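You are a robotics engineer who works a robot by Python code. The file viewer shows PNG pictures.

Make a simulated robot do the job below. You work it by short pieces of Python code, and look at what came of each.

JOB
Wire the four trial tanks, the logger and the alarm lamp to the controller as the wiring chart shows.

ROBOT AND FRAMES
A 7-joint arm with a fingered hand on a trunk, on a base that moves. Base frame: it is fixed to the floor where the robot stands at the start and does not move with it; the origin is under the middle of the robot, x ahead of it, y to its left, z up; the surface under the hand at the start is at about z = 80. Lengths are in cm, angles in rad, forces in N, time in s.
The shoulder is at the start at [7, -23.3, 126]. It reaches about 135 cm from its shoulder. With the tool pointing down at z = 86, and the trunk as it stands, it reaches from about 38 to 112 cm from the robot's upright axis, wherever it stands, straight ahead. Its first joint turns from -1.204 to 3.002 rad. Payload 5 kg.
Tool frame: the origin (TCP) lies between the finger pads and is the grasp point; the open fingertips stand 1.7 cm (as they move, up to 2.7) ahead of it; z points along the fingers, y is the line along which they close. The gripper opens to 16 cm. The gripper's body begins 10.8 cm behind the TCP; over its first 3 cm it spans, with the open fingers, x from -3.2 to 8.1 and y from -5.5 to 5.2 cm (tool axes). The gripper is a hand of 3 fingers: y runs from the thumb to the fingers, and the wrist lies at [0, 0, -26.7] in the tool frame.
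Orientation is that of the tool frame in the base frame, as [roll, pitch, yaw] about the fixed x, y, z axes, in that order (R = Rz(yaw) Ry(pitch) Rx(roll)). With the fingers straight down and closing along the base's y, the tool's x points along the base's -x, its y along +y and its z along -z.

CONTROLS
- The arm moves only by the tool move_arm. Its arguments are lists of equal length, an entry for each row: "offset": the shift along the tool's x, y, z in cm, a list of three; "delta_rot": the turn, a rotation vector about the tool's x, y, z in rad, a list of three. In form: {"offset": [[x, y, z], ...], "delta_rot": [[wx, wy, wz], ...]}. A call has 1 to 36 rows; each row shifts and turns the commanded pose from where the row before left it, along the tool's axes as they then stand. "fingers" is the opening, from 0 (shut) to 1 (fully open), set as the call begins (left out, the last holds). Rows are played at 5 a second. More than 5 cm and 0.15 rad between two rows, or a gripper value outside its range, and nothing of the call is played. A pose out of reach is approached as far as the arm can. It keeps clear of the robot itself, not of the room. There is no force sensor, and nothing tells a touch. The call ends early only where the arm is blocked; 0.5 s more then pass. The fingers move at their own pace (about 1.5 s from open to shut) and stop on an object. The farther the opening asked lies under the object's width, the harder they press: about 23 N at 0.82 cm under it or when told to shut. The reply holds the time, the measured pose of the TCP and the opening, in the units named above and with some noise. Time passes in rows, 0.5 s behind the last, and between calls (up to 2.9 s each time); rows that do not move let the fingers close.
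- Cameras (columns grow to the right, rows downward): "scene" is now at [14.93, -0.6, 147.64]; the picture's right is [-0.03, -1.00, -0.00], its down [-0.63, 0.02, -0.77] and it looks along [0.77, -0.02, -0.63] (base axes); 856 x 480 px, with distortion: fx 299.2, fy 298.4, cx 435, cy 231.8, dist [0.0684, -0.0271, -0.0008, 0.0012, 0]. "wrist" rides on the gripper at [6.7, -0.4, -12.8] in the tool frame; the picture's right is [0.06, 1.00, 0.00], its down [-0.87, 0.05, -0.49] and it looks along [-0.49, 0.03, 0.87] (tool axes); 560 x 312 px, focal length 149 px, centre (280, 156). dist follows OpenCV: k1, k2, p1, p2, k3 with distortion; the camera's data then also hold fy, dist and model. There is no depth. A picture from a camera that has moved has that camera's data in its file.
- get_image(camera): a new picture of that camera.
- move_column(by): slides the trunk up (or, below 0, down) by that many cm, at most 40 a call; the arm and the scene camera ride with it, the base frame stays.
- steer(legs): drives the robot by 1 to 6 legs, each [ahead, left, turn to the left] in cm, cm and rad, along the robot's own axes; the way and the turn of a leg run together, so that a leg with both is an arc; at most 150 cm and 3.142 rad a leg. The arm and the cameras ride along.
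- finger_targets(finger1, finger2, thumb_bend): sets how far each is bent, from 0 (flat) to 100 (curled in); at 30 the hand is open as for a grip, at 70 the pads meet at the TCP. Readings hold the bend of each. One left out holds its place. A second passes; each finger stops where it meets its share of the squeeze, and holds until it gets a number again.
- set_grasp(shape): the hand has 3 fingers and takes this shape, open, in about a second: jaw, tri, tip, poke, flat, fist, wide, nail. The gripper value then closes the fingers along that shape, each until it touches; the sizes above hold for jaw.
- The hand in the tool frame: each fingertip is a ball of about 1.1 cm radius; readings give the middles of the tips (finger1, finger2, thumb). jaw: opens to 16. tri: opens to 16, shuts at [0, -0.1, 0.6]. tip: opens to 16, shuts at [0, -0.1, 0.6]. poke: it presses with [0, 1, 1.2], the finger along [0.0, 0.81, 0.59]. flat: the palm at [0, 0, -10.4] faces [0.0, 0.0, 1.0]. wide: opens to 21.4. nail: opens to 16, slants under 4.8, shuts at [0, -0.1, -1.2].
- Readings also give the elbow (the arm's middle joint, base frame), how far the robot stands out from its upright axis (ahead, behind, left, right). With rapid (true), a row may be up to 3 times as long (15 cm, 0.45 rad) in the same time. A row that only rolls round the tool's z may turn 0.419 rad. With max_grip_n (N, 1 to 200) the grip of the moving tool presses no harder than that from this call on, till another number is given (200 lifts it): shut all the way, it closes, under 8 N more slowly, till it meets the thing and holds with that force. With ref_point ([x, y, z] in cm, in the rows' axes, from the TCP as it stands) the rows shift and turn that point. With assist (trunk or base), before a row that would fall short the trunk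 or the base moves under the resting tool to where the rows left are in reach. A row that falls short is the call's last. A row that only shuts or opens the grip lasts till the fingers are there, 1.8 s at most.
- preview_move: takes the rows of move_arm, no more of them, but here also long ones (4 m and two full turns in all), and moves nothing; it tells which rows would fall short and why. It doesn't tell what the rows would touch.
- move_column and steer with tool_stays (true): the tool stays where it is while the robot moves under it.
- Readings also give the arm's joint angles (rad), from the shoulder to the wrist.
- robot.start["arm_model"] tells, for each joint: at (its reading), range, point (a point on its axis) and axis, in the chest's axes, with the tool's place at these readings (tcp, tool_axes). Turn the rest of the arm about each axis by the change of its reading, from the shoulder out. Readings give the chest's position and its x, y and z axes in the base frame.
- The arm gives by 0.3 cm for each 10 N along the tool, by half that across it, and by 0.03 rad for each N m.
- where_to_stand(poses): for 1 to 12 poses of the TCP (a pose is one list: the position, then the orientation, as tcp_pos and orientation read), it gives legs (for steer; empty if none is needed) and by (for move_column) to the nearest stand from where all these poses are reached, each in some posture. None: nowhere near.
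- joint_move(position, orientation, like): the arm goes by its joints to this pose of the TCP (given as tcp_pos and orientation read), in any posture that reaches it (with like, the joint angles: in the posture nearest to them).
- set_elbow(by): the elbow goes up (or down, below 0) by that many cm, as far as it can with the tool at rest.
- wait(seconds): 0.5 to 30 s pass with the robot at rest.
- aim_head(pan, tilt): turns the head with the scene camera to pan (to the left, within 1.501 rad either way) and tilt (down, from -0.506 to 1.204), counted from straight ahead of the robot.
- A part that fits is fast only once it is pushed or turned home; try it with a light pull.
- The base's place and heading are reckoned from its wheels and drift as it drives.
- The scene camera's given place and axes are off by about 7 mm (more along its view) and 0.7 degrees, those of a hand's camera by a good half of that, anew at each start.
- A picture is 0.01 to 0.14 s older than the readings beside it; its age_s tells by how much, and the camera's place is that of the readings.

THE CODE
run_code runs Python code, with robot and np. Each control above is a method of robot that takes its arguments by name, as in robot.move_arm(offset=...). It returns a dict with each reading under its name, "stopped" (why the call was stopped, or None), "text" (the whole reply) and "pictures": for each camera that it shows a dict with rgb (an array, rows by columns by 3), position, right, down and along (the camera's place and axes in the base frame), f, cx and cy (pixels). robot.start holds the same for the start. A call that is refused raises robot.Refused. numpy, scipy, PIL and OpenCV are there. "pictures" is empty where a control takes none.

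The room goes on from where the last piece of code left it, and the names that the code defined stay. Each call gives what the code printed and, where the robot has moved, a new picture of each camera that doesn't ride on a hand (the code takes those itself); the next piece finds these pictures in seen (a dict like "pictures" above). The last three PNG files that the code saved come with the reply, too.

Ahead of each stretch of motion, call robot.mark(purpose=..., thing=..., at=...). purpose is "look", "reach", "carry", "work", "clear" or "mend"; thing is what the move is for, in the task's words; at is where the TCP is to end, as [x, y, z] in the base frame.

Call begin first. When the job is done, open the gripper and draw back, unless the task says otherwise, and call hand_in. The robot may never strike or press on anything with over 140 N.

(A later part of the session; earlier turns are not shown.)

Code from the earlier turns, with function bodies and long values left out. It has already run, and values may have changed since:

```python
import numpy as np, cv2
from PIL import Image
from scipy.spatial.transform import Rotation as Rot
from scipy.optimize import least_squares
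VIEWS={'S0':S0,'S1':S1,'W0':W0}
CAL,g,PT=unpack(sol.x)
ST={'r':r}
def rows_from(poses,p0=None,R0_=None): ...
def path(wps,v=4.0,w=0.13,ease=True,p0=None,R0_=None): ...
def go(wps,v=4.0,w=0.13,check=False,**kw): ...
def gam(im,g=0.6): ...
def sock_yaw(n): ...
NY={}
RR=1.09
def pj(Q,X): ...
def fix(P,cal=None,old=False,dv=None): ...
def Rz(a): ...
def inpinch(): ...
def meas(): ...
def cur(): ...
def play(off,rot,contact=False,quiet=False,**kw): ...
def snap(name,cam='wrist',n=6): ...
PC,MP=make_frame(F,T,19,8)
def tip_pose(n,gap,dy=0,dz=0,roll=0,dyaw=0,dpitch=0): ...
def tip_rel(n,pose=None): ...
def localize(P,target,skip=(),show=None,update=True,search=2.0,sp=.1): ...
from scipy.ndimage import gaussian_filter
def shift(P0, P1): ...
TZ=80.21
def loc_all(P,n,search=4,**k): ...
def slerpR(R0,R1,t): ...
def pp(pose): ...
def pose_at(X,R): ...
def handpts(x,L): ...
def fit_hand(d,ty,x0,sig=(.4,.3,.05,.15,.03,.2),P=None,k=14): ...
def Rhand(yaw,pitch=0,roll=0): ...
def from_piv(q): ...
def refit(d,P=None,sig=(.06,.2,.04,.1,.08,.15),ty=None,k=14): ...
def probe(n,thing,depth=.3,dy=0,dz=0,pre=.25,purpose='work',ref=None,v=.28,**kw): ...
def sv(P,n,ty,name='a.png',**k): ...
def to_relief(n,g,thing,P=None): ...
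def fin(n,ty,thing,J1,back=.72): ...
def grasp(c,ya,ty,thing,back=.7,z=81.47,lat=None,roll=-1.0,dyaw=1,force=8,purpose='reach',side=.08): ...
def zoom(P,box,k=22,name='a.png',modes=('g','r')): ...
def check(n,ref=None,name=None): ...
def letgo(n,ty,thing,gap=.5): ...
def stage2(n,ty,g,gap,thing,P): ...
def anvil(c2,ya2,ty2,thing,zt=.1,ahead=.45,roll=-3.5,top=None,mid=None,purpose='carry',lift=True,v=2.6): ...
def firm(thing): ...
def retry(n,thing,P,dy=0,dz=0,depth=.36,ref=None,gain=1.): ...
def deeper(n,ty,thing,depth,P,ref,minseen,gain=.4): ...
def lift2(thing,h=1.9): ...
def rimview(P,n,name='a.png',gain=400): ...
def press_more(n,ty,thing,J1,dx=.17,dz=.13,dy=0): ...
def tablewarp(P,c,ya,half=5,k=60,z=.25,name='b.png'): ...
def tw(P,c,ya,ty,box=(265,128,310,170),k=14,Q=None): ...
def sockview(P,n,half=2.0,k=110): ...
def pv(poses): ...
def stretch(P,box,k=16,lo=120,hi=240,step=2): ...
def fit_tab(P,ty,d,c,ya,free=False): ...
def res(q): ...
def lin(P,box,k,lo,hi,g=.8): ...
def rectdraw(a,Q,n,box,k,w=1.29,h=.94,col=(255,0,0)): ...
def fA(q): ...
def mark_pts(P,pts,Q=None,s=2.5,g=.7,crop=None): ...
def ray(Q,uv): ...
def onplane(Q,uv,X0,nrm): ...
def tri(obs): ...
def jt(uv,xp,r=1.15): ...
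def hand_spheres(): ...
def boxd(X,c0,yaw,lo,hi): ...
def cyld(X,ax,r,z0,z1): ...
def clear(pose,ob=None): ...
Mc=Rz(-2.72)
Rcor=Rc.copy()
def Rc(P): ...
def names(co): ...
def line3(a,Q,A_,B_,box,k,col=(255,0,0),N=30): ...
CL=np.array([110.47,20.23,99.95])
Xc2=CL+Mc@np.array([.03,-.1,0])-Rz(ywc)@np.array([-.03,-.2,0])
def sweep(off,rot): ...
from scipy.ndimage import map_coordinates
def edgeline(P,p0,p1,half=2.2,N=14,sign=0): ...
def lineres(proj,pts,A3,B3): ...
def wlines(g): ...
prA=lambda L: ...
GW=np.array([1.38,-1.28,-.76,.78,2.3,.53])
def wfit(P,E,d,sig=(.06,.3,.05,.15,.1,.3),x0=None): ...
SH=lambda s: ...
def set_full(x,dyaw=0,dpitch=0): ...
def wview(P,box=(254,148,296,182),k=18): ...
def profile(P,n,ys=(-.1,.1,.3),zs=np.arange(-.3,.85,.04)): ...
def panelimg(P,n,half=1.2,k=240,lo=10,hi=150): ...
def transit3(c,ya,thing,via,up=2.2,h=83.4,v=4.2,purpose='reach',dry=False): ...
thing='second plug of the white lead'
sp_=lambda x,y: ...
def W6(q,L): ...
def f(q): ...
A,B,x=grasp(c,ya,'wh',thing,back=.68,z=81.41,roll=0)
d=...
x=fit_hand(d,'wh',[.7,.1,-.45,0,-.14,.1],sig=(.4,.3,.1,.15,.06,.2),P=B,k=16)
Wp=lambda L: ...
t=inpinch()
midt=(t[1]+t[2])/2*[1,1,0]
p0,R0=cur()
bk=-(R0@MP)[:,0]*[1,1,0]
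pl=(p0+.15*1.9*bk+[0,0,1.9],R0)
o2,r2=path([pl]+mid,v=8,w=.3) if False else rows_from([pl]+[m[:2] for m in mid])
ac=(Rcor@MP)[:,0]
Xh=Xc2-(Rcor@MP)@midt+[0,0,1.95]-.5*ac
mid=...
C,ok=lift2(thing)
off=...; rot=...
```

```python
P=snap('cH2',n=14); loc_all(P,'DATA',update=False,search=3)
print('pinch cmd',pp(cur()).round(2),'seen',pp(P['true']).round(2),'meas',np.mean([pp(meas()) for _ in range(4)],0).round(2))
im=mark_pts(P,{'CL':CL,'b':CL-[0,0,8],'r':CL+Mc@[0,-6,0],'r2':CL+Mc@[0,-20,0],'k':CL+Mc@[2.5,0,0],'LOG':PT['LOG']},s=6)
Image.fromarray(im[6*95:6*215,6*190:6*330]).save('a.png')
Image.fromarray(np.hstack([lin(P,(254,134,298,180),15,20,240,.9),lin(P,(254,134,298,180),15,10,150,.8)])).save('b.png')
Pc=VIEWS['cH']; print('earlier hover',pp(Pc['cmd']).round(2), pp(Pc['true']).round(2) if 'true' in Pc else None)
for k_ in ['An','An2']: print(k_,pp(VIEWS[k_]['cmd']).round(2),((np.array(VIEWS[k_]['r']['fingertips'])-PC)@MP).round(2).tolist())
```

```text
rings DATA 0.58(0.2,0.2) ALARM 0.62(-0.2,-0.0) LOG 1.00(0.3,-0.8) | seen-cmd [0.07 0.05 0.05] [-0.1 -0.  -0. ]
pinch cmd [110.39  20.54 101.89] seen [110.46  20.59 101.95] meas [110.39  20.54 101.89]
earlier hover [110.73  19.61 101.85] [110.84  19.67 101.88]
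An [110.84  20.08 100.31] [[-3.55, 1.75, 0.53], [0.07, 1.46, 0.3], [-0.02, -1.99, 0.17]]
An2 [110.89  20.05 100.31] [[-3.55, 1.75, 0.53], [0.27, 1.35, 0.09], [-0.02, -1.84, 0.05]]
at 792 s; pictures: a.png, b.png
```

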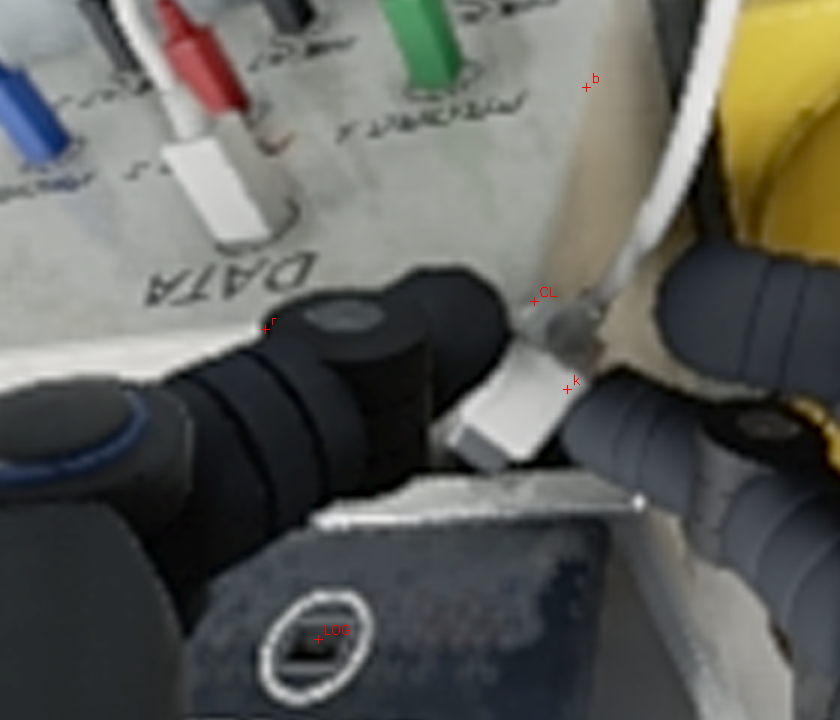

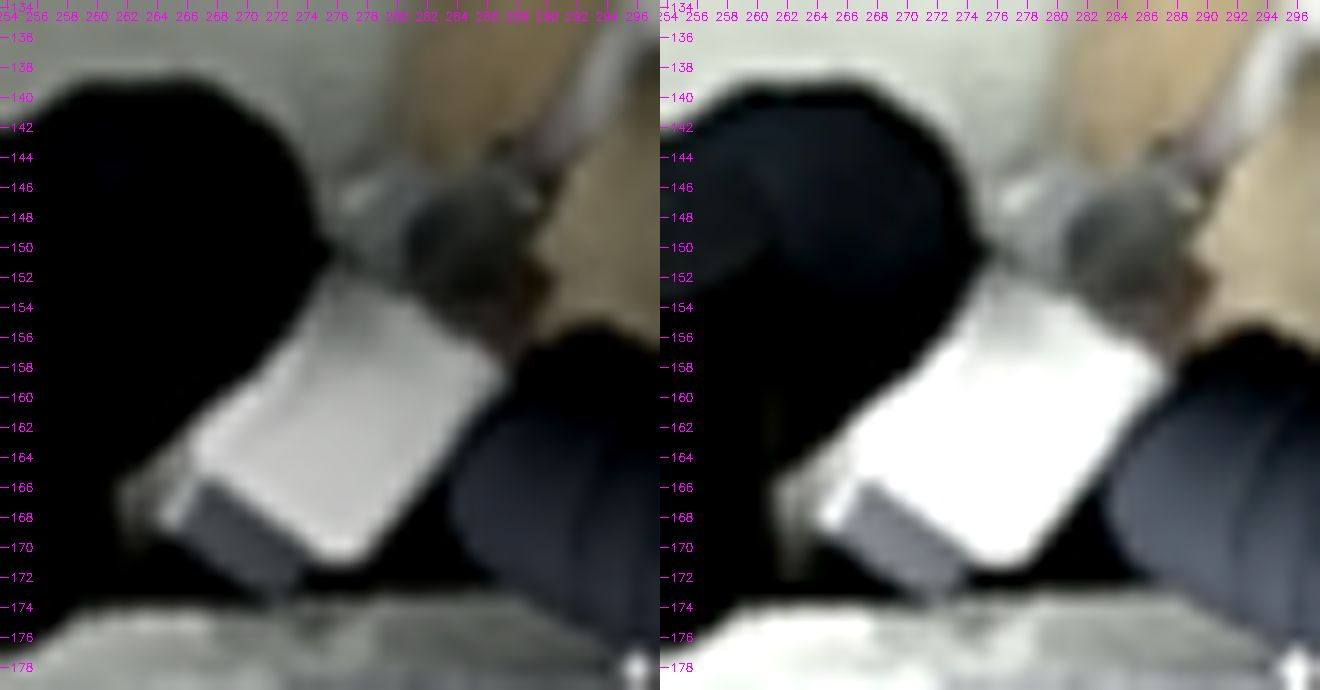

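```python
ST['cmd']=(cur()[0]+.5*(P['true'][0]-cur()[0]),cur()[1])
midt=np.array([-.08,.075,0]); Rpc=Rcor@MP
M1=np.array([110.54,20.05,0])-Rpc@midt*[1,1,0]; print(M1)
robot.mark(purpose='carry',thing=thing+', seating it in the grip on the way',at=pose_at(M1+[0,0,100.5],Rcor)[0].round(1).tolist())
go([pose_at(M1+[0,0,101.25],Rcor)+(.5,),pose_at(M1+[0,0,100.5],Rcor)+(.25,)],contact=True)
P1=snap('An',n=12); print(inpinch().tolist(),'pinch cmd',pp(cur()).round(2),'meas',np.mean([pp(meas()) for _ in range(4)],0).round(2))
Image.fromarray(np.hstack([lin(p_,(254,134,298,180),15,10,230,.8) for p_ in (P,P1)])).save('b.png')
```

```text
[110.545  19.94    0.   ]
t 793.1 meas-cmd [-0.08 -0.01  0.24] [-0.1  0.1  0.1] tcp [109.72  20.24 100.83] tips [[1.55, 2.89, -1.12], [-1.46, 1.72, 0.43], [0.01, -1.33, 0.61]] w 3.26 
[[-3.59, 1.68, 0.54], [-0.03, 1.8, 0.14], [-0.11, -1.59, -0.08]] pinch cmd [110.55  19.94 100.5 ] meas [110.47  19.93 100.74]
at 793 s; pictures: scene, b.png
```

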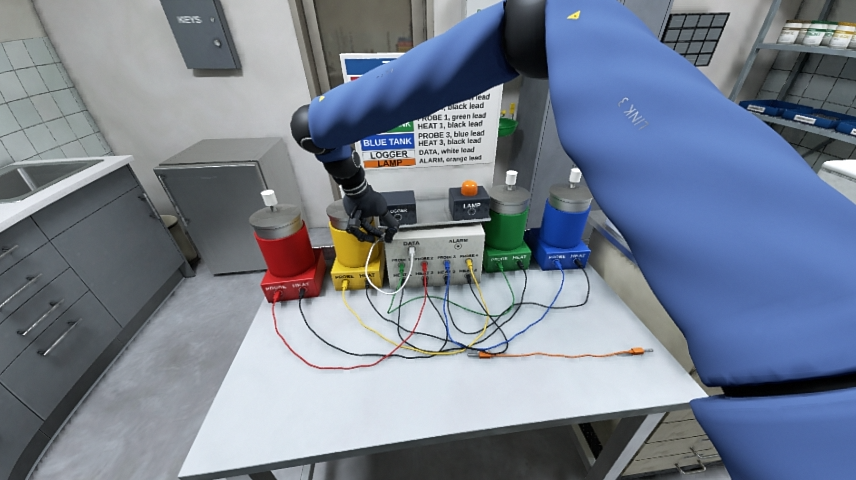

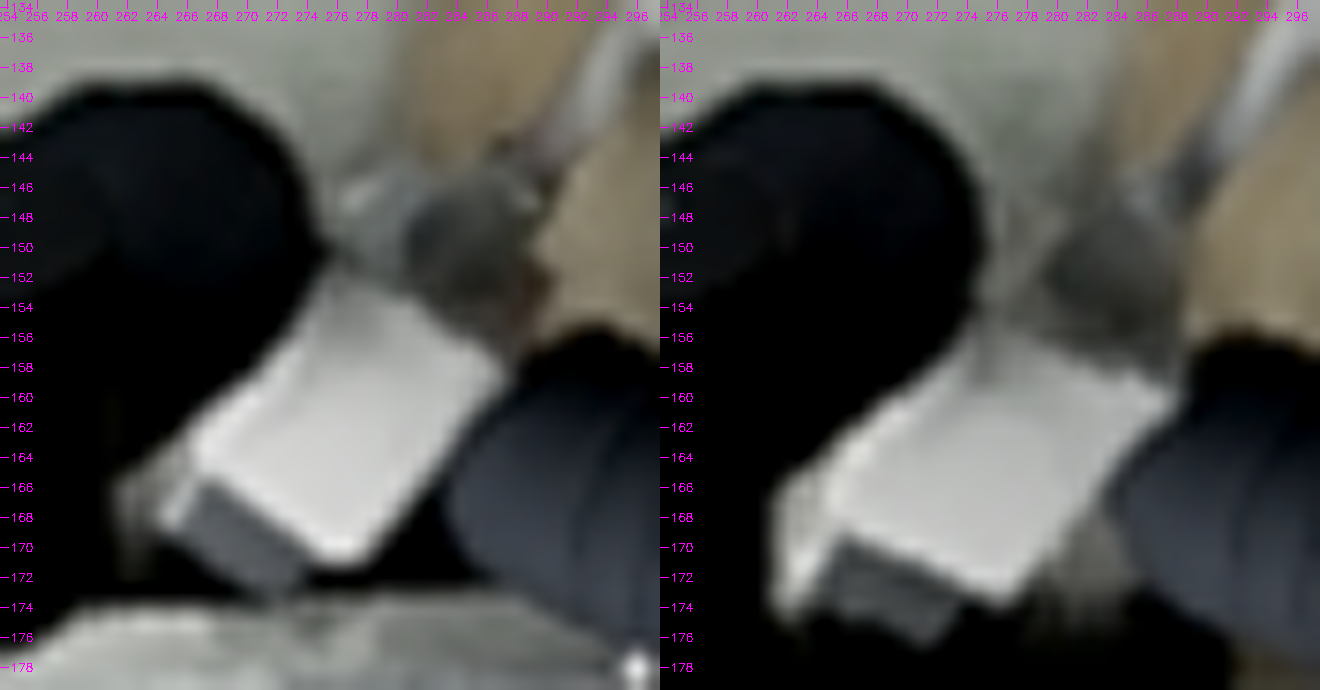

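```python
d={(-1,-1,1):(274.5,155.2),(-1,1,1):(288.5,160.0),(1,1,1):(276.5,174.2),(1,-1,1):(264.2,168.2),('p',2.55,-.53,.4):(263.5,173.2),('p',2.55,.53,.4):(271.2,177.0)}
x1=fit_hand(d,'wh',[.64,.1,-.25,0,0,0],sig=(.3,.3,.06,.15,.06,.2),P=P1,k=16)
Image.fromarray(np.hstack([P1['fitim'],lin(VIEWS['An2'],(254,138,296,180),16,10,230,.8)])).save('a.png')
loc_all(P1,'DATA',update=False,search=3); print(pp(P1['true']).round(2))
```

```text
in hand [ 1.    0.18 -0.21] [-0.4 -0.2  0.2] sd [0.07 0.03 0.06] [0.6 0.8 1.9] res [ 0.2 -0.6 -0.5  0.6  0.2 -0.6  0.5  0.4 -0.3  0.3 -0.1 -0.2]
rings DATA 0.59(0.1,0.3) ALARM 0.69(-0.2,-0.1) LOG 1.00(0.5,-0.2) | seen-cmd [0.13 0.01 0.19] [-0.1 -0.  -0.1]
[110.67  19.95 100.69]
at 793 s; pictures: a.png
```

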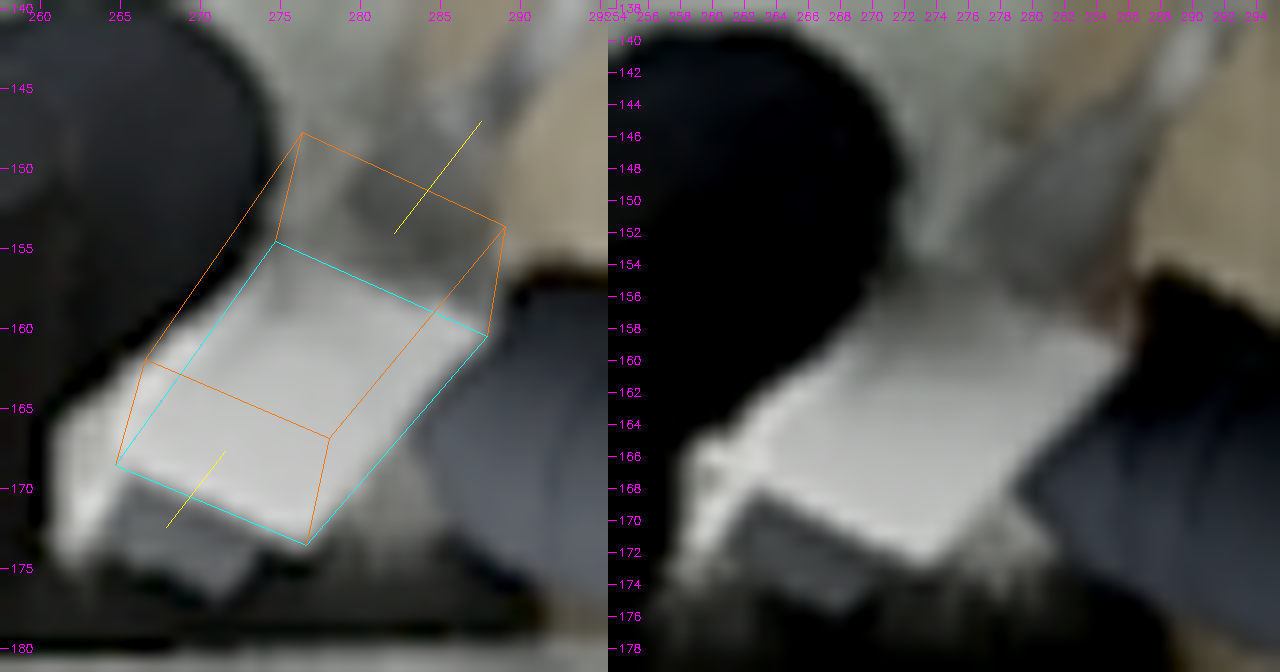

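```python
X2=pp(cur())+Rpc@np.array([.07,-.11,0]); X2[2]=100.27
go([pose_at(X2,Rcor)+(.15,)],contact=True)
P2=snap('An',n=12); print(inpinch().tolist(),'pinch cmd',pp(cur()).round(2),'meas',np.mean([pp(meas()) for _ in range(4)],0).round(2))
loc_all(P2,'DATA',update=False,search=3); print(pp(P2['true']).round(2))
Image.fromarray(np.hstack([lin(p_,(254,134,298,180),15,10,230,.8) for p_ in (P1,P2)])).save('b.png')
```

```text
t 793.9 meas-cmd [-0.14  0.03  0.22] [-0.1  0.   0.1] tcp [109.69  20.11 100.6 ] tips [[1.55, 2.89, -1.12], [-1.46, 1.72, 0.43], [0.01, -1.33, 0.61]] w 3.22 
[[-3.59, 1.68, 0.54], [-0.03, 1.8, 0.14], [-0.11, -1.59, -0.08]] pinch cmd [110.52  19.81 100.27] meas [110.38  19.85 100.49]
rings DATA 0.49(0.2,0.3) ALARM 0.65(-0.3,-0.1) LOG 1.00(0.3,-0.3) | seen-cmd [0.11 0.07 0.12] [-0.1 -0.  -0.1]
[110.63  19.88 100.4 ]
at 794 s; pictures: scene, b.png
```

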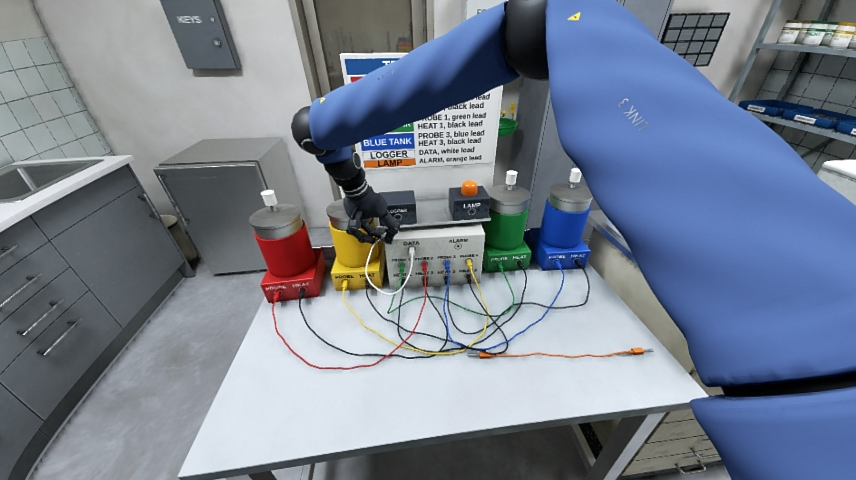

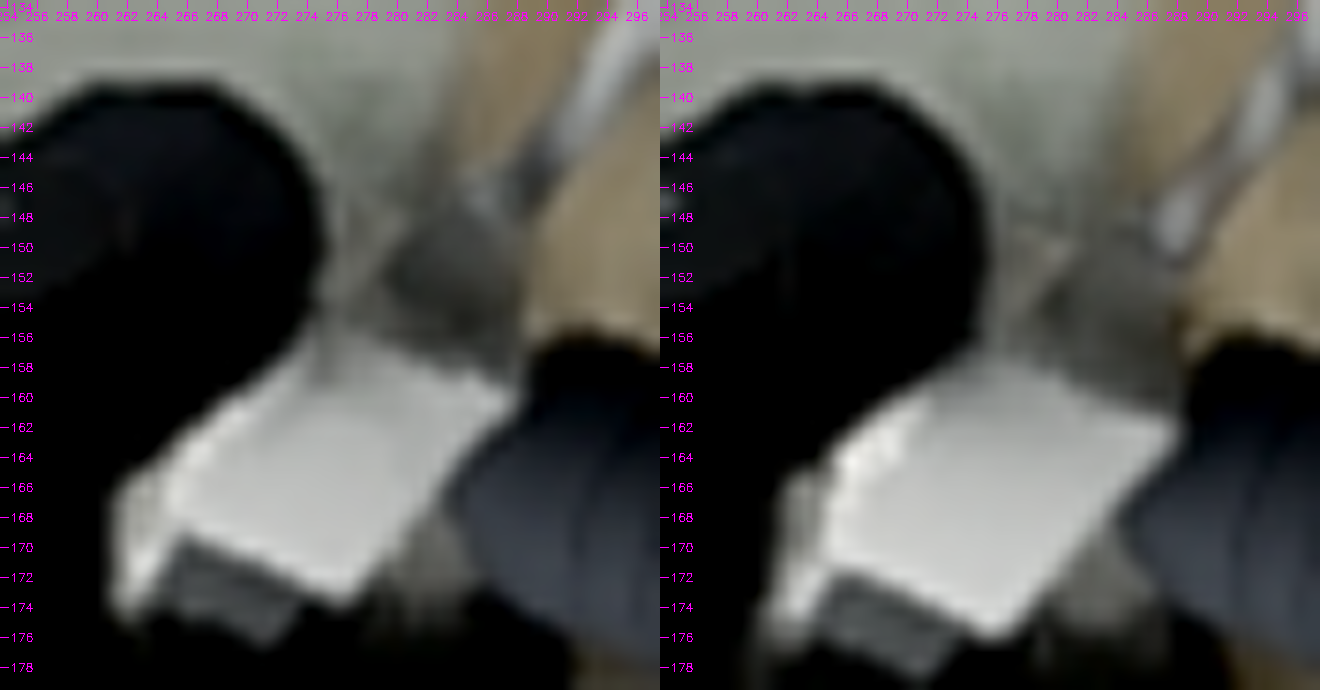

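```python
F=firm(thing)
Image.fromarray(np.hstack([lin(p_,(254,138,298,184),15,10,230,.8) for p_ in (P2,F)])).save('b.png')
print(NY, PT['LOG'], GW)
```

```text
t 795.3 bend [66.0, 66.0, 70.0] tips [[1.55, 2.89, -1.12], [-1.51, 1.79, 0.57], [0.03, -1.24, 0.54]] d 3.40 
[[-3.59, 1.68, 0.54], [0.03, 1.88, 0.01], [-0.19, -1.51, -0.04]]
{} [113.691  15.586 105.194] [ 1.38 -1.28 -0.76  0.78  2.3   0.53]
at 795 s; pictures: scene, b.png
```

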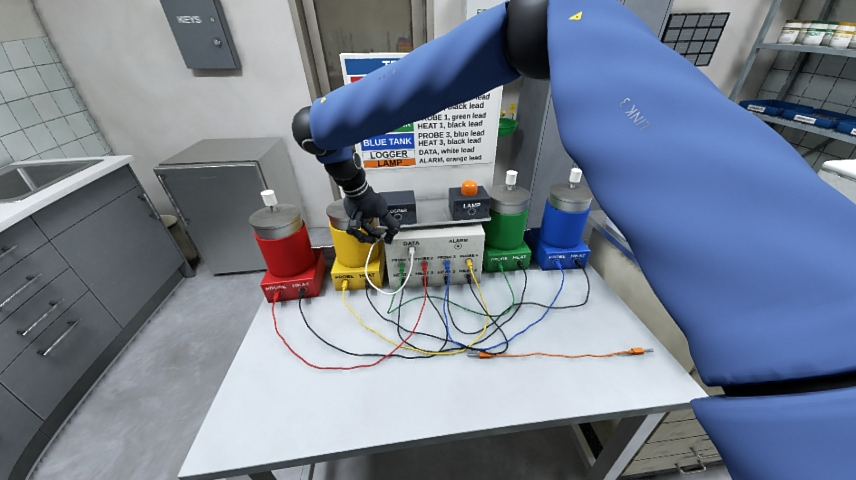

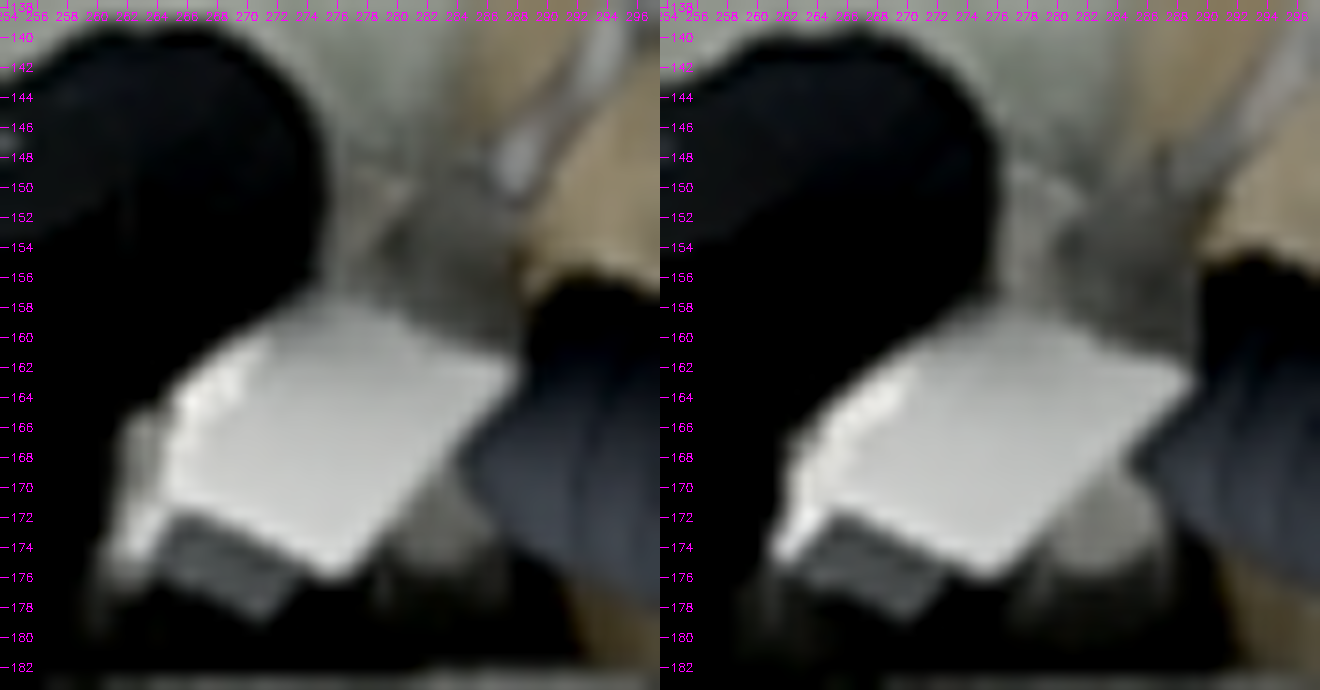

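```python
d={(-1,-1,1):(275.3,157.3),(-1,1,1):(289.6,162.6),(1,1,1):(275.8,176.4),(1,-1,1):(263.8,170.5),('p',2.55,-.53,.4):(262.0,175.5),('p',2.55,.53,.4):(269.9,179.3)}
x2=fit_hand(d,'wh',[1.0,.1,.03,0,0,0],sig=(.3,.3,.04,.15,.06,.2),P=F,k=16); set_full(x2); Image.fromarray(F['fitim']).save('a.png')
import types
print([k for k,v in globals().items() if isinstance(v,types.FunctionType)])
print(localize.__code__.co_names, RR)
print(len(VIEWS))
```

```text
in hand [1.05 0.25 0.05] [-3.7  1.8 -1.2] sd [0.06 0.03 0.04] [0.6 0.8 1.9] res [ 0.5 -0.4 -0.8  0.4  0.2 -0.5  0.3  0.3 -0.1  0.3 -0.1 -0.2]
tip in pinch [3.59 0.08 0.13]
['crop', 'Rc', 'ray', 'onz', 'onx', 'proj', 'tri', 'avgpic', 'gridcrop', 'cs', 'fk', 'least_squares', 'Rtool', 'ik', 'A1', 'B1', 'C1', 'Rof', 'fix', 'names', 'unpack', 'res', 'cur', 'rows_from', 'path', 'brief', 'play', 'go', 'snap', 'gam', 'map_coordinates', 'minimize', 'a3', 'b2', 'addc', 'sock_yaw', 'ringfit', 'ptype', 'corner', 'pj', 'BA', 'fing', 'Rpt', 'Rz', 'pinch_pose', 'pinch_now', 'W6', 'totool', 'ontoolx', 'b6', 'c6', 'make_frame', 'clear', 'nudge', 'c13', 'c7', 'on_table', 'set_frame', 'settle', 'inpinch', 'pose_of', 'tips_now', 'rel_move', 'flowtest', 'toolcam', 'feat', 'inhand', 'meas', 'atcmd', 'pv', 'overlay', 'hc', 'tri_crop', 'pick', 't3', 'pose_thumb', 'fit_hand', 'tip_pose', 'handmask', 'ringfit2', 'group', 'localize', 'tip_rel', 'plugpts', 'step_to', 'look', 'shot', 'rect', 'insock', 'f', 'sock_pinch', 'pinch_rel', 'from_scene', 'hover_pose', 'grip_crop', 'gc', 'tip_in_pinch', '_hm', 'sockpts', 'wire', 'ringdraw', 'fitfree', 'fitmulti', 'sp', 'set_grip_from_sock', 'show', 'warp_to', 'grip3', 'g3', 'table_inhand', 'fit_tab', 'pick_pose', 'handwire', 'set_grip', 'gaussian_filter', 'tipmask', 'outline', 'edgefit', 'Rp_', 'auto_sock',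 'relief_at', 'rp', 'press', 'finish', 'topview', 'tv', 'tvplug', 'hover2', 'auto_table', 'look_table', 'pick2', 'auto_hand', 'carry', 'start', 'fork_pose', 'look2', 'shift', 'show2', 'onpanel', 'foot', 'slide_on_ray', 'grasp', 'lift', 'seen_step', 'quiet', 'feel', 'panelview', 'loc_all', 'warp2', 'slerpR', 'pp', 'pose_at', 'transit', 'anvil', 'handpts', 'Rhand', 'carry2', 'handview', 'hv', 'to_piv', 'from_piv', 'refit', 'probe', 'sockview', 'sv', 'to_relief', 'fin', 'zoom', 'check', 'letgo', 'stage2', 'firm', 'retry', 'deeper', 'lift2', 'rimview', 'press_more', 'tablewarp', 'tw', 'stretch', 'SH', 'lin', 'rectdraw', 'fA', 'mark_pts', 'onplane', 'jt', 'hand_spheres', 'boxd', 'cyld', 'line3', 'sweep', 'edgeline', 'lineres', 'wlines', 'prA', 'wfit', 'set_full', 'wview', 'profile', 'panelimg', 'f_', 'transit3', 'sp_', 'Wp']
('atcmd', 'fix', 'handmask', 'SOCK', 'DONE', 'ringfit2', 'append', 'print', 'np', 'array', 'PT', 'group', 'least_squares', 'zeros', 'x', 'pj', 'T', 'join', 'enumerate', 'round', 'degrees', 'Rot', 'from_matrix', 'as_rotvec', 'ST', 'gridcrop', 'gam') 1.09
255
at 795 s; pictures: a.png
```

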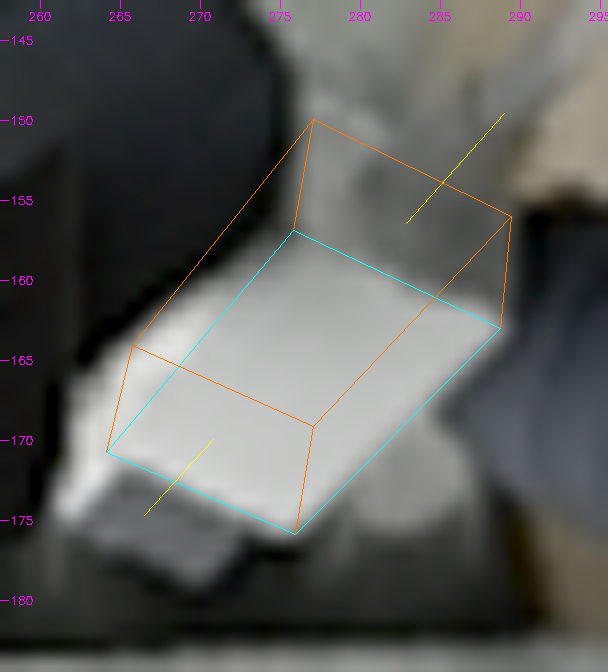

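```python
set_full(x2,dyaw=-2.5,dpitch=2); n='LOG'
X0=pp(cur()); tg=tip_pose(n,1.0)
wps=[pose_at(X0+[-.25,.15,.55],Rcor)+(.4,),pose_at(X0+[-1.3,.45,1.3],Rcor)+(.8,),pose_at([108.2,18.8,103.6],slerpR(Rcor,tg[1],.5)),tip_pose(n,1.9,dy=.3,dz=-.1),tg+(.8,)]
off,rot=path(wps,v=2.2,w=.135); print(len(off),sweep(off,rot)); pv_=robot.preview_move(offset=off,delta_rot=rot)['text']; print(pv_)
print(clear(tip_pose(n,-.75)))
if 'every row' in pv_ and min(s_[1] for s_ in sweep(off,rot)[1:])>.2:
    robot.mark(purpose='carry',thing=thing,at=tg[0].round(1).tolist()); play(off,rot)
    P=snap('LOGa',n=14); localize(P,n,update=False); print(tip_rel(n,P['true']),inpinch().tolist())
    Image.fromarray(mark_pts(P,{'LOG':PT['LOG'],'LAMP':PT['LAMP'],'AL':PT['ALARM']})).save('a.png')
    Image.fromarray(np.hstack(wview(P,box=(246,146,296,196),k=15))).save('b.png')
```

```text
tip in pinch [3.59 0.08 0.13]
11 [(0.2, 0.3), (0.6, 0.7), (1.0, 0.9), (1.5, 1.4), (2.1, 1.7), (9.0, 1.9), (9.0, 1.9), (9.0, 1.9), (9.0, 1.8), (9.0, 1.5), (9.0, 1.0)]
every row is in reach
fingertips at the last pose, as now bent (base frame): [[105.4, 17.3, 105.6], [109.0, 17.5, 105.1], [108.7, 14.1, 105.0]]
{'logger': (np.float64(1.63), 'th1')}
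t 797.9 meas-cmd [-0.11 -0.15 -0.03] [0.  0.4 0.1] tcp [108.21  15.15 105.34] tips [[1.55, 2.89, -1.12], [-1.49, 1.76, 0.74], [0.03, -1.24, 0.54]] w 3.11 
rings ALARM 0.93(-0.7,-1.1) LOG 0.56(-0.0,0.0) LAMP 0.93(1.2,0.2) | seen-cmd [ 0.03  0.09 -0.1 ] [0.1 0.1 0.1]
(array([-1.05, -0.  , -0.14]), array([ 0.2, -0.3,  0.1])) [[-3.59, 1.68, 0.54], [0.08, 1.84, -0.15], [-0.19, -1.51, -0.04]]
at 801 s; pictures: scene, a.png, b.png
```

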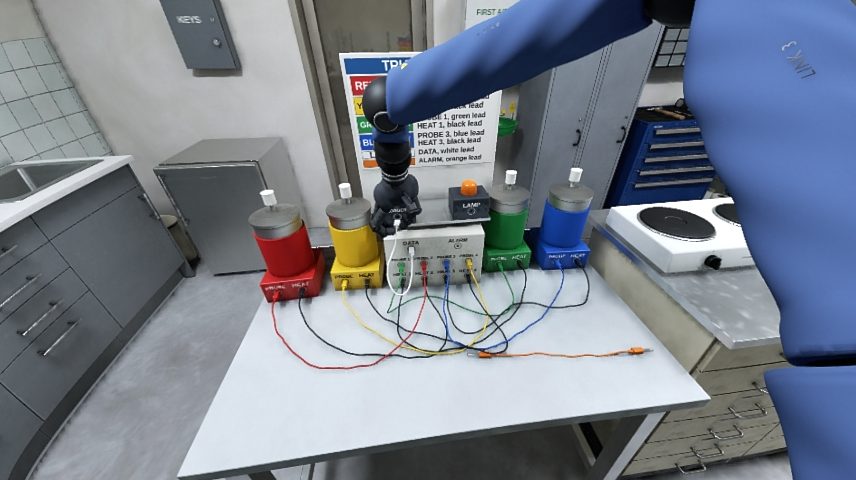

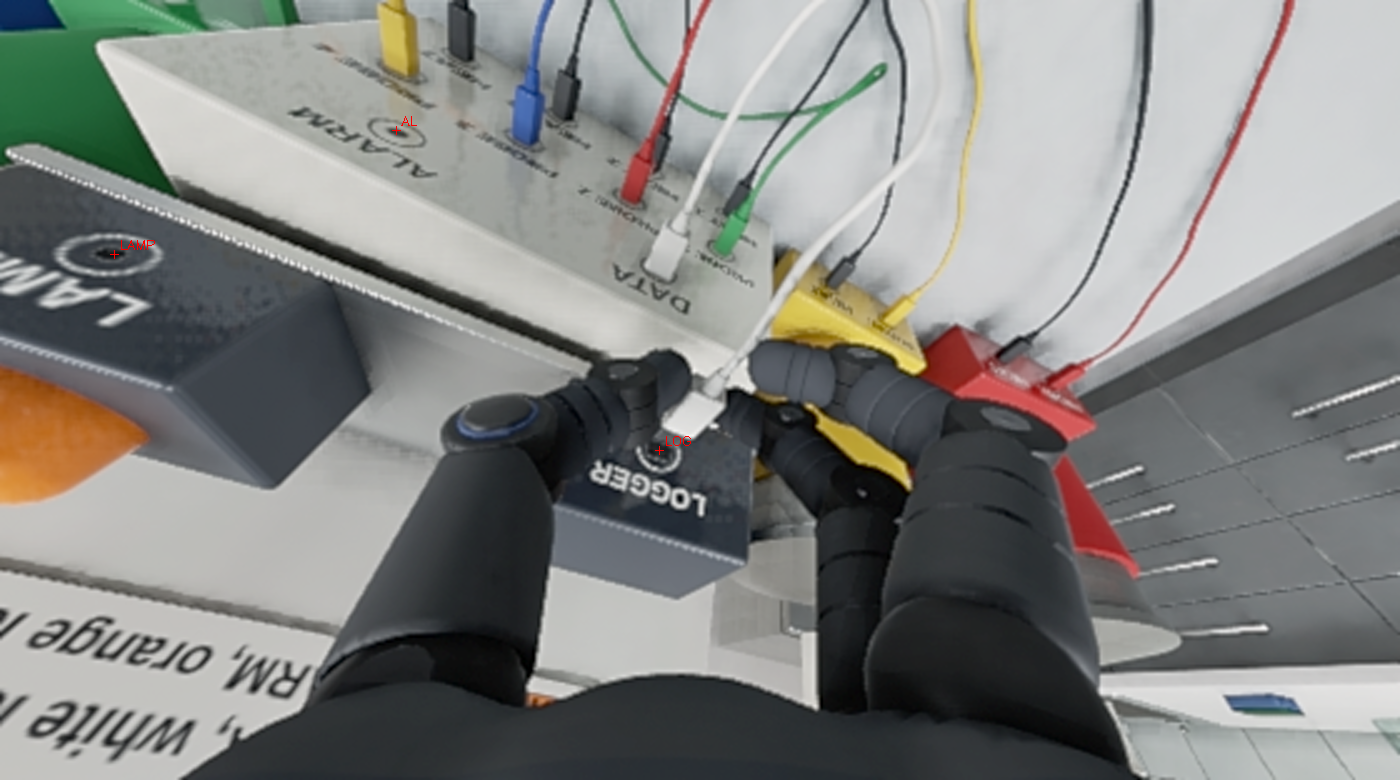

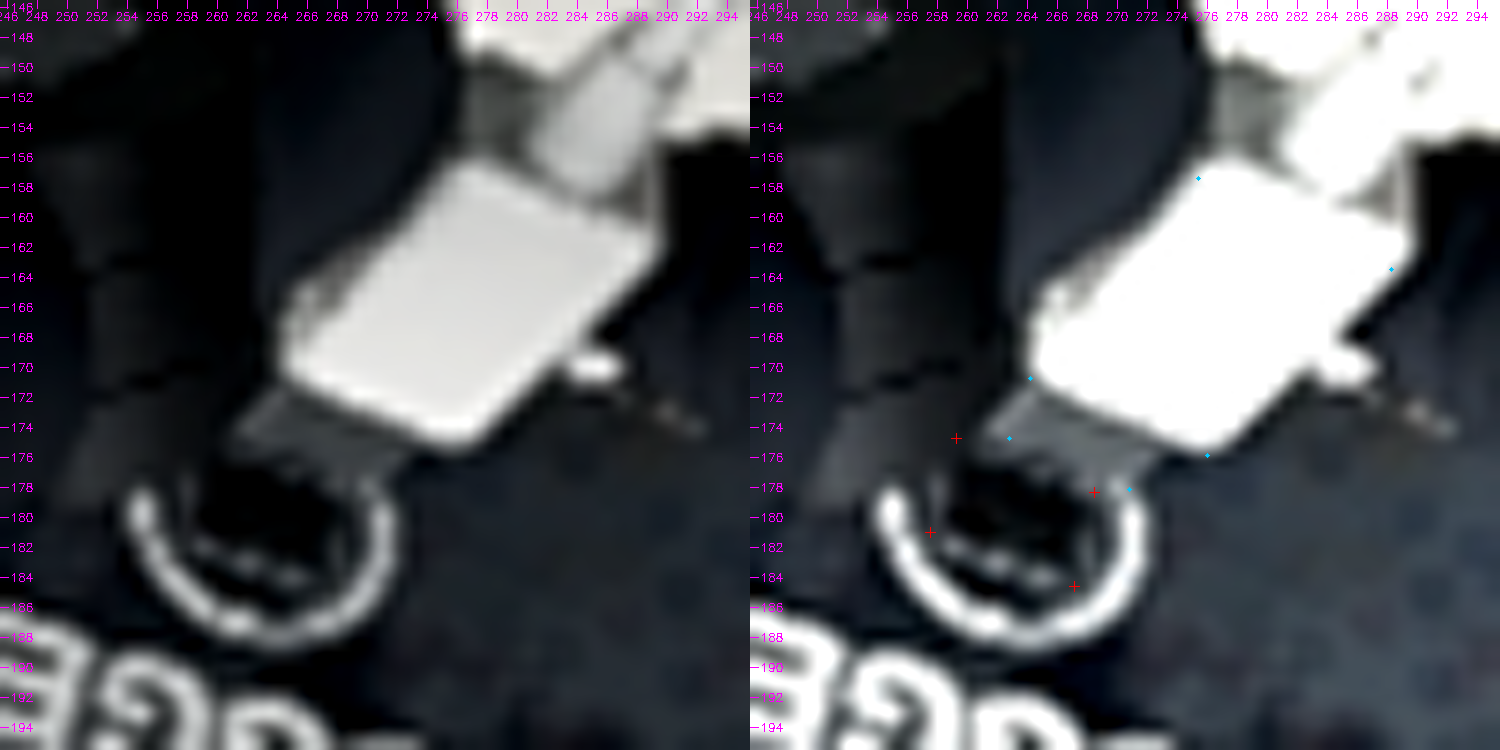

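```python
def ringW(X,yaw,r,th): M=Rz(yaw); return np.array(X)+r*(np.outer(np.cos(th),M[:,1])+np.outer(np.sin(th),[0,0,1.]))
TH=np.linspace(0,2*np.pi,48,endpoint=False)
def ridge(P,Q,X,yaw,r,sign,half=2.4,minc=22):
    g=gaussian_filter(P['rgb'].astype(float).mean(2),.45); U=pj(Q,ringW(X,yaw,r,TH)); U2=pj(Q,ringW(X,yaw,r,TH+.01)); T=U2-U; T/=np.linalg.norm(T,axis=1)[:,None]; N=np.c_[T[:,1],-T[:,0]]
    out=[]; ss=np.arange(-half-1.6,half+1.61,.1); dep=(np.array(X)-Q['position'])@Q['along']
    if dep<3: return out
    for th,u,nn in zip(TH,U,N):
        if not(6<u[0]<553 and 6<u[1]<305): continue
        pr=sign*map_coordinates(g,[u[1]+ss*nn[1],u[0]+ss*nn[0]],order=3); c=np.minimum(pr[16:-16]-pr[:-32],pr[16:-16]-pr[32:]); c2=pr[16:-16]-(pr[:-32]+pr[32:])/2; i=np.argmax(c)
        j=i-3+np.argmax(pr[16:-16][max(i-3,0):i+4]) if i>=3 else i
        if c[i]>minc and 0<j<len(c)-1: out.append((th,u+ss[16:-16][j]*nn,nn))
    return out
rows=[]
for k_,V in VIEWS.items():
    if 'dist' in V or 'rgb' not in V or V['rgb'].shape[0]!=312 or 'cmd' not in V: continue
    Q=V.get('Q') or fix(V)
    for s_ in ('LOG','LAMP'):
        dep=(PT[s_]-Q['position'])@Q['along']
        if not 4<dep<30: continue
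        o=ridge(V,Q,PT[s_],-2.3,RR,1)
        if len(o)>=24: rows.append((k_,s_,len(o),round(dep,1),np.array(Q['position']).round(0).tolist(),'Q' in V))
for r_ in rows: print(r_)
```

```text
('W27', 'LOG', 48, np.float64(27.7), [75.0, 7.0, 133.0], False)
('An', 'LOG', 48, np.float64(15.8), [100.0, 25.0, 111.0], True)
('An', 'LAMP', 29, np.float64(23.4), [100.0, 25.0, 111.0], True)
('An2', 'LOG', 33, np.float64(16.1), [100.0, 25.0, 111.0], False)
('cH', 'LOG', 48, np.float64(16.5), [101.0, 25.0, 112.0], True)
('cH', 'LAMP', 37, np.float64(24.2), [101.0, 25.0, 112.0], True)
('cH2', 'LOG', 48, np.float64(17.2), [100.0, 26.0, 112.0], True)
('cH2', 'LAMP', 27, np.float64(24.9), [100.0, 26.0, 112.0], True)
('LOGa', 'LOG', 29, np.float64(18.6), [98.0, 12.0, 115.0], True)
('LOGa', 'LAMP', 46, np.float64(14.0), [98.0, 12.0, 115.0], True)
at 801 s; pictures: none, as the robot has not moved
```

```python
def camadj(Q,dv):
    R=np.c_[Q['right'],Q['down'],Q['along']]; R=Rot.from_rotvec(dv[3:]).as_matrix()@R; Q2=dict(Q); Q2.update(position=np.array(Q['position'])+dv[:3],right=R[:,0],down=R[:,1],along=R[:,2]); return Q2
def bundle(Vs,free=('LOG','LAMP'),sp=.06,sr=.0015,rprior=.01,verbose=True):
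    Qs=[fix(V) for V in Vs]; yc=np.degrees(sock_yaw('DATA')); obs=[]
    for i,V in enumerate(Vs):
        Q=V.get('Q') or Qs[i]
        for s_,sg,yw in (('LOG',1,-2.3),('LAMP',1,-2.3),('DATA',-1,yc),('ALARM',-1,yc)):
            o=ridge(V,Q,PT[s_],yw,RR,sg,half=1.9,minc=22 if sg>0 else 14)
            if len(o)>=14: obs.append((i,s_,np.array([a[0] for a in o]),np.array([a[1] for a in o]),np.array([a[2] for a in o])))
    def f(z,split=False):
        X={'LOG':(z[0:3],z[6],z[7]),'LAMP':(z[3:6],z[6],z[7]),'DATA':(PT['DATA'],yc,RR),'ALARM':(PT['ALARM'],yc,RR)}; dv=z[8:].reshape(-1,6); r=[]
        for i,s_,th,U,N in obs:
            e=((pj(camadj(Qs[i],dv[i]),ringW(*X[s_],th))-U)*N).sum(1); r.append(e if split else e/.3/np.sqrt(len(e)/12))
        if split: return r
        return np.concatenate(r+[(dv[:,:3]/sp).ravel(),(dv[:,3:]/sr).ravel(),[(z[7]-RR)/rprior,(z[6]+2.3)/2]])
    s=least_squares(f,np.r_[PT['LOG'],PT['LAMP'],-2.3,RR,np.zeros(6*len(Vs))],loss='soft_l1',f_scale=1.); z=s.x; sd=np.sqrt(np.diag(np.linalg.inv(s.jac.T@s.jac)))
    if verbose:
        print('LOG',z[:3].round(2),sd[:3].round(2),'LAMP',z[3:6].round(2),sd[3:6].round(2),'yaw %.1f±%.1f r %.3f±%.3f'%(z[6],sd[6],z[7],sd[7]))
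        print([(i,s_,len(th),round(float(np.sqrt((e**2).mean())),2)) for (i,s_,th,_,_),e in zip(obs,f(z,True))]); print(np.c_[z[8:].reshape(-1,6)[:,:3].round(2),np.degrees(z[8:].reshape(-1,6)[:,3:]).round(2)])
    return z,[camadj(Q,d_) for Q,d_ in zip(Qs,z[8:].reshape(-1,6))]
Vs=[VIEWS['cH'],VIEWS['cH2'],P1,P2,VIEWS['LOGa']]
z,QQ=bundle(Vs); z2,_=bundle(Vs,rprior=.2)
print(PT['LOG'],PT['LAMP'],np.degrees(sock_yaw('DATA')))
```

```text
LOG [113.67  15.6  105.32] [0.03 0.02 0.02] LAMP [113.69  -6.49 105.24] [0.04 0.07 0.03] yaw -0.0±0.5 r 1.047±0.006
[(0, 'LOG', 48, 0.15), (0, 'LAMP', 26, 0.51), (0, 'DATA', 26, 0.35), (0, 'ALARM', 27, 0.71), (1, 'LOG', 48, 0.13), (1, 'LAMP', 25, 0.19), (1, 'DATA', 29, 0.28), (1, 'ALARM', 23, 0.39), (2, 'LOG', 48, 0.1), (2, 'LAMP', 21, 0.46), (2, 'DATA', 28, 0.27), (2, 'ALARM', 23, 0.56), (3, 'LOG', 48, 0.11), (3, 'LAMP', 26, 0.4), (3, 'DATA', 28, 0.26), (3, 'ALARM', 25, 0.35), (4, 'LOG', 29, 0.24), (4, 'LAMP', 42, 0.19), (4, 'DATA', 30, 0.25), (4, 'ALARM', 43, 0.45)]
[[ 0.11  0.08  0.05  0.09 -0.   -0.01]
 [ 0.09  0.11  0.02 -0.02 -0.03  0.02]
 [ 0.05  0.14  0.09  0.09 -0.03 -0.11]
 [ 0.2   0.12  0.07  0.11 -0.05 -0.14]
 [-0.    0.17  0.14  0.09 -0.01 -0.05]]
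LOG [113.66  15.6  105.32] [0.03 0.02 0.02] LAMP [113.68  -6.48 105.24] [0.04 0.07 0.03] yaw -0.2±0.5 r 1.044±0.006
[(0, 'LOG', 48, 0.16), (0, 'LAMP', 26, 0.5), (0, 'DATA', 26, 0.35), (0, 'ALARM', 27, 0.71), (1, 'LOG', 48, 0.13), (1, 'LAMP', 25, 0.19), (1, 'DATA', 29, 0.28), (1, 'ALARM', 23, 0.39), (2, 'LOG', 48, 0.11), (2, 'LAMP', 21, 0.46), (2, 'DATA', 28, 0.27), (2, 'ALARM', 23, 0.56), (3, 'LOG', 48, 0.11), (3, 'LAMP', 26, 0.39), (3, 'DATA', 28, 0.26), (3, 'ALARM', 25, 0.35), (4, 'LOG', 29, 0.24), (4, 'LAMP', 42, 0.19), (4, 'DATA', 30, 0.25), (4, 'ALARM', 43, 0.45)]
[[ 0.11  0.08  0.05  0.09 -0.   -0.01]
 [ 0.09  0.11  0.01 -0.02 -0.03  0.02]
 [ 0.05  0.13  0.08  0.09 -0.03 -0.11]
 [ 0.2   0.11  0.07  0.11 -0.05 -0.14]
 [-0.    0.17  0.14  0.08 -0.01 -0.05]]
[113.691  15.586 105.194] [113.866  -6.44  105.112] -2.7183410223371403
at 801 s; pictures: none, as the robot has not moved
```

```python
V=VIEWS['LOGa']; Q=QQ[4]
def yaw_of_edge(V,Q,p0,p1,zz,sign=0,half=2.2):
    E=edgeline(V,p0,p1,half=half,N=30,sign=sign); W=np.array([onplane(Q,u,[0,0,zz],np.array([0,0,1.])) for u in E]); k=np.polyfit(W[:,1],W[:,0],1); print('  yaw %.2f'%np.degrees(-np.arctan(k[0])),'x %.2f'%W[:,0].mean(),'y',W[[0,-1],1].round(1),'rms %.3f'%(W[:,0]-np.polyval(k,W[:,1])).std())
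yaw_of_edge(V,Q,(226,202.8),(295,224.3),109.2,sign=1)
yaw_of_edge(V,Q,(4,135.3),(66,154.5),109.2,sign=1)
yaw_of_edge(V,Q,(10,63.5),(225,146),102.5,half=3)
V2=VIEWS['cH2']; yaw_of_edge(V2,QQ[1],(222,239.5),(280,246),109.2,sign=1)
# ring radius on the controller, same method
for k_ in ['DATAa','DATAb','DATAe2','DATAp3']:
    V_=VIEWS[k_]; Q_=V_['Q']
    for s_ in ('DATA','ALARM'):
        o=ridge(V_,Q_,PT[s_],-2.7,RR,-1,half=1.9,minc=14)
        if len(o)<16: continue
        th=np.array([a[0] for a in o]);U=np.array([a[1] for a in o]);N=np.array([a[2] for a in o])
        s=least_squares(lambda q:((pj(Q_,ringW(PT[s_]+Mc@[0,q[0],q[1]],-2.7,q[2],th))-U)*N).sum(1)/.25,[0,0,RR],loss='soft_l1'); print(k_,s_,len(o),s.x.round(3),(s.fun*.25).std().round(2))
im=cv2.resize(gam(V['rgb'],.7),None,fx=2.5,fy=2.5,interpolation=cv2.INTER_CUBIC)
Image.fromarray(np.hstack([lin(VIEWS['cH2'],(228,186,260,220),20,10,200,.8)[:680],lin(P2,(228,192,260,226),20,10,200,.8)[:680]])).save('a.png')
```

```text
edge mid [260.63 213.12] angle 16.8 rms 0.14
  yaw -0.03 x 114.11 y [12.4 20.6] rms 0.040
edge mid [ 35.1  144.58] angle 16.7 rms 0.13
  yaw 0.57 x 114.02 y [-5.4 -1.4] rms 0.027
edge mid [117.11 105.76] angle 21.0 rms 0.16
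  yaw 0.08 x 113.81 y [-11.9   9.6] rms 0.028
edge mid [251.   242.77] angle 6.4 rms 0.41
  yaw -1.59 x 114.29 y [14.4 20.7] rms 0.162
DATAa DATA 20 [0.004 0.03  1.039] 0.11
DATAa ALARM 48 [ 0.004 -0.005  1.048] 0.09
DATAb DATA 20 [-0.002  0.03   1.045] 0.1
DATAb ALARM 48 [ 0.    -0.003  1.048] 0.09
DATAe2 DATA 21 [0.022 0.064 1.02 ] 0.42
DATAe2 ALARM 48 [0.006 0.006 1.047] 0.12
DATAp3 ALARM 48 [-0.002  0.007  1.046] 0.07
at 801 s; pictures: a.png
```

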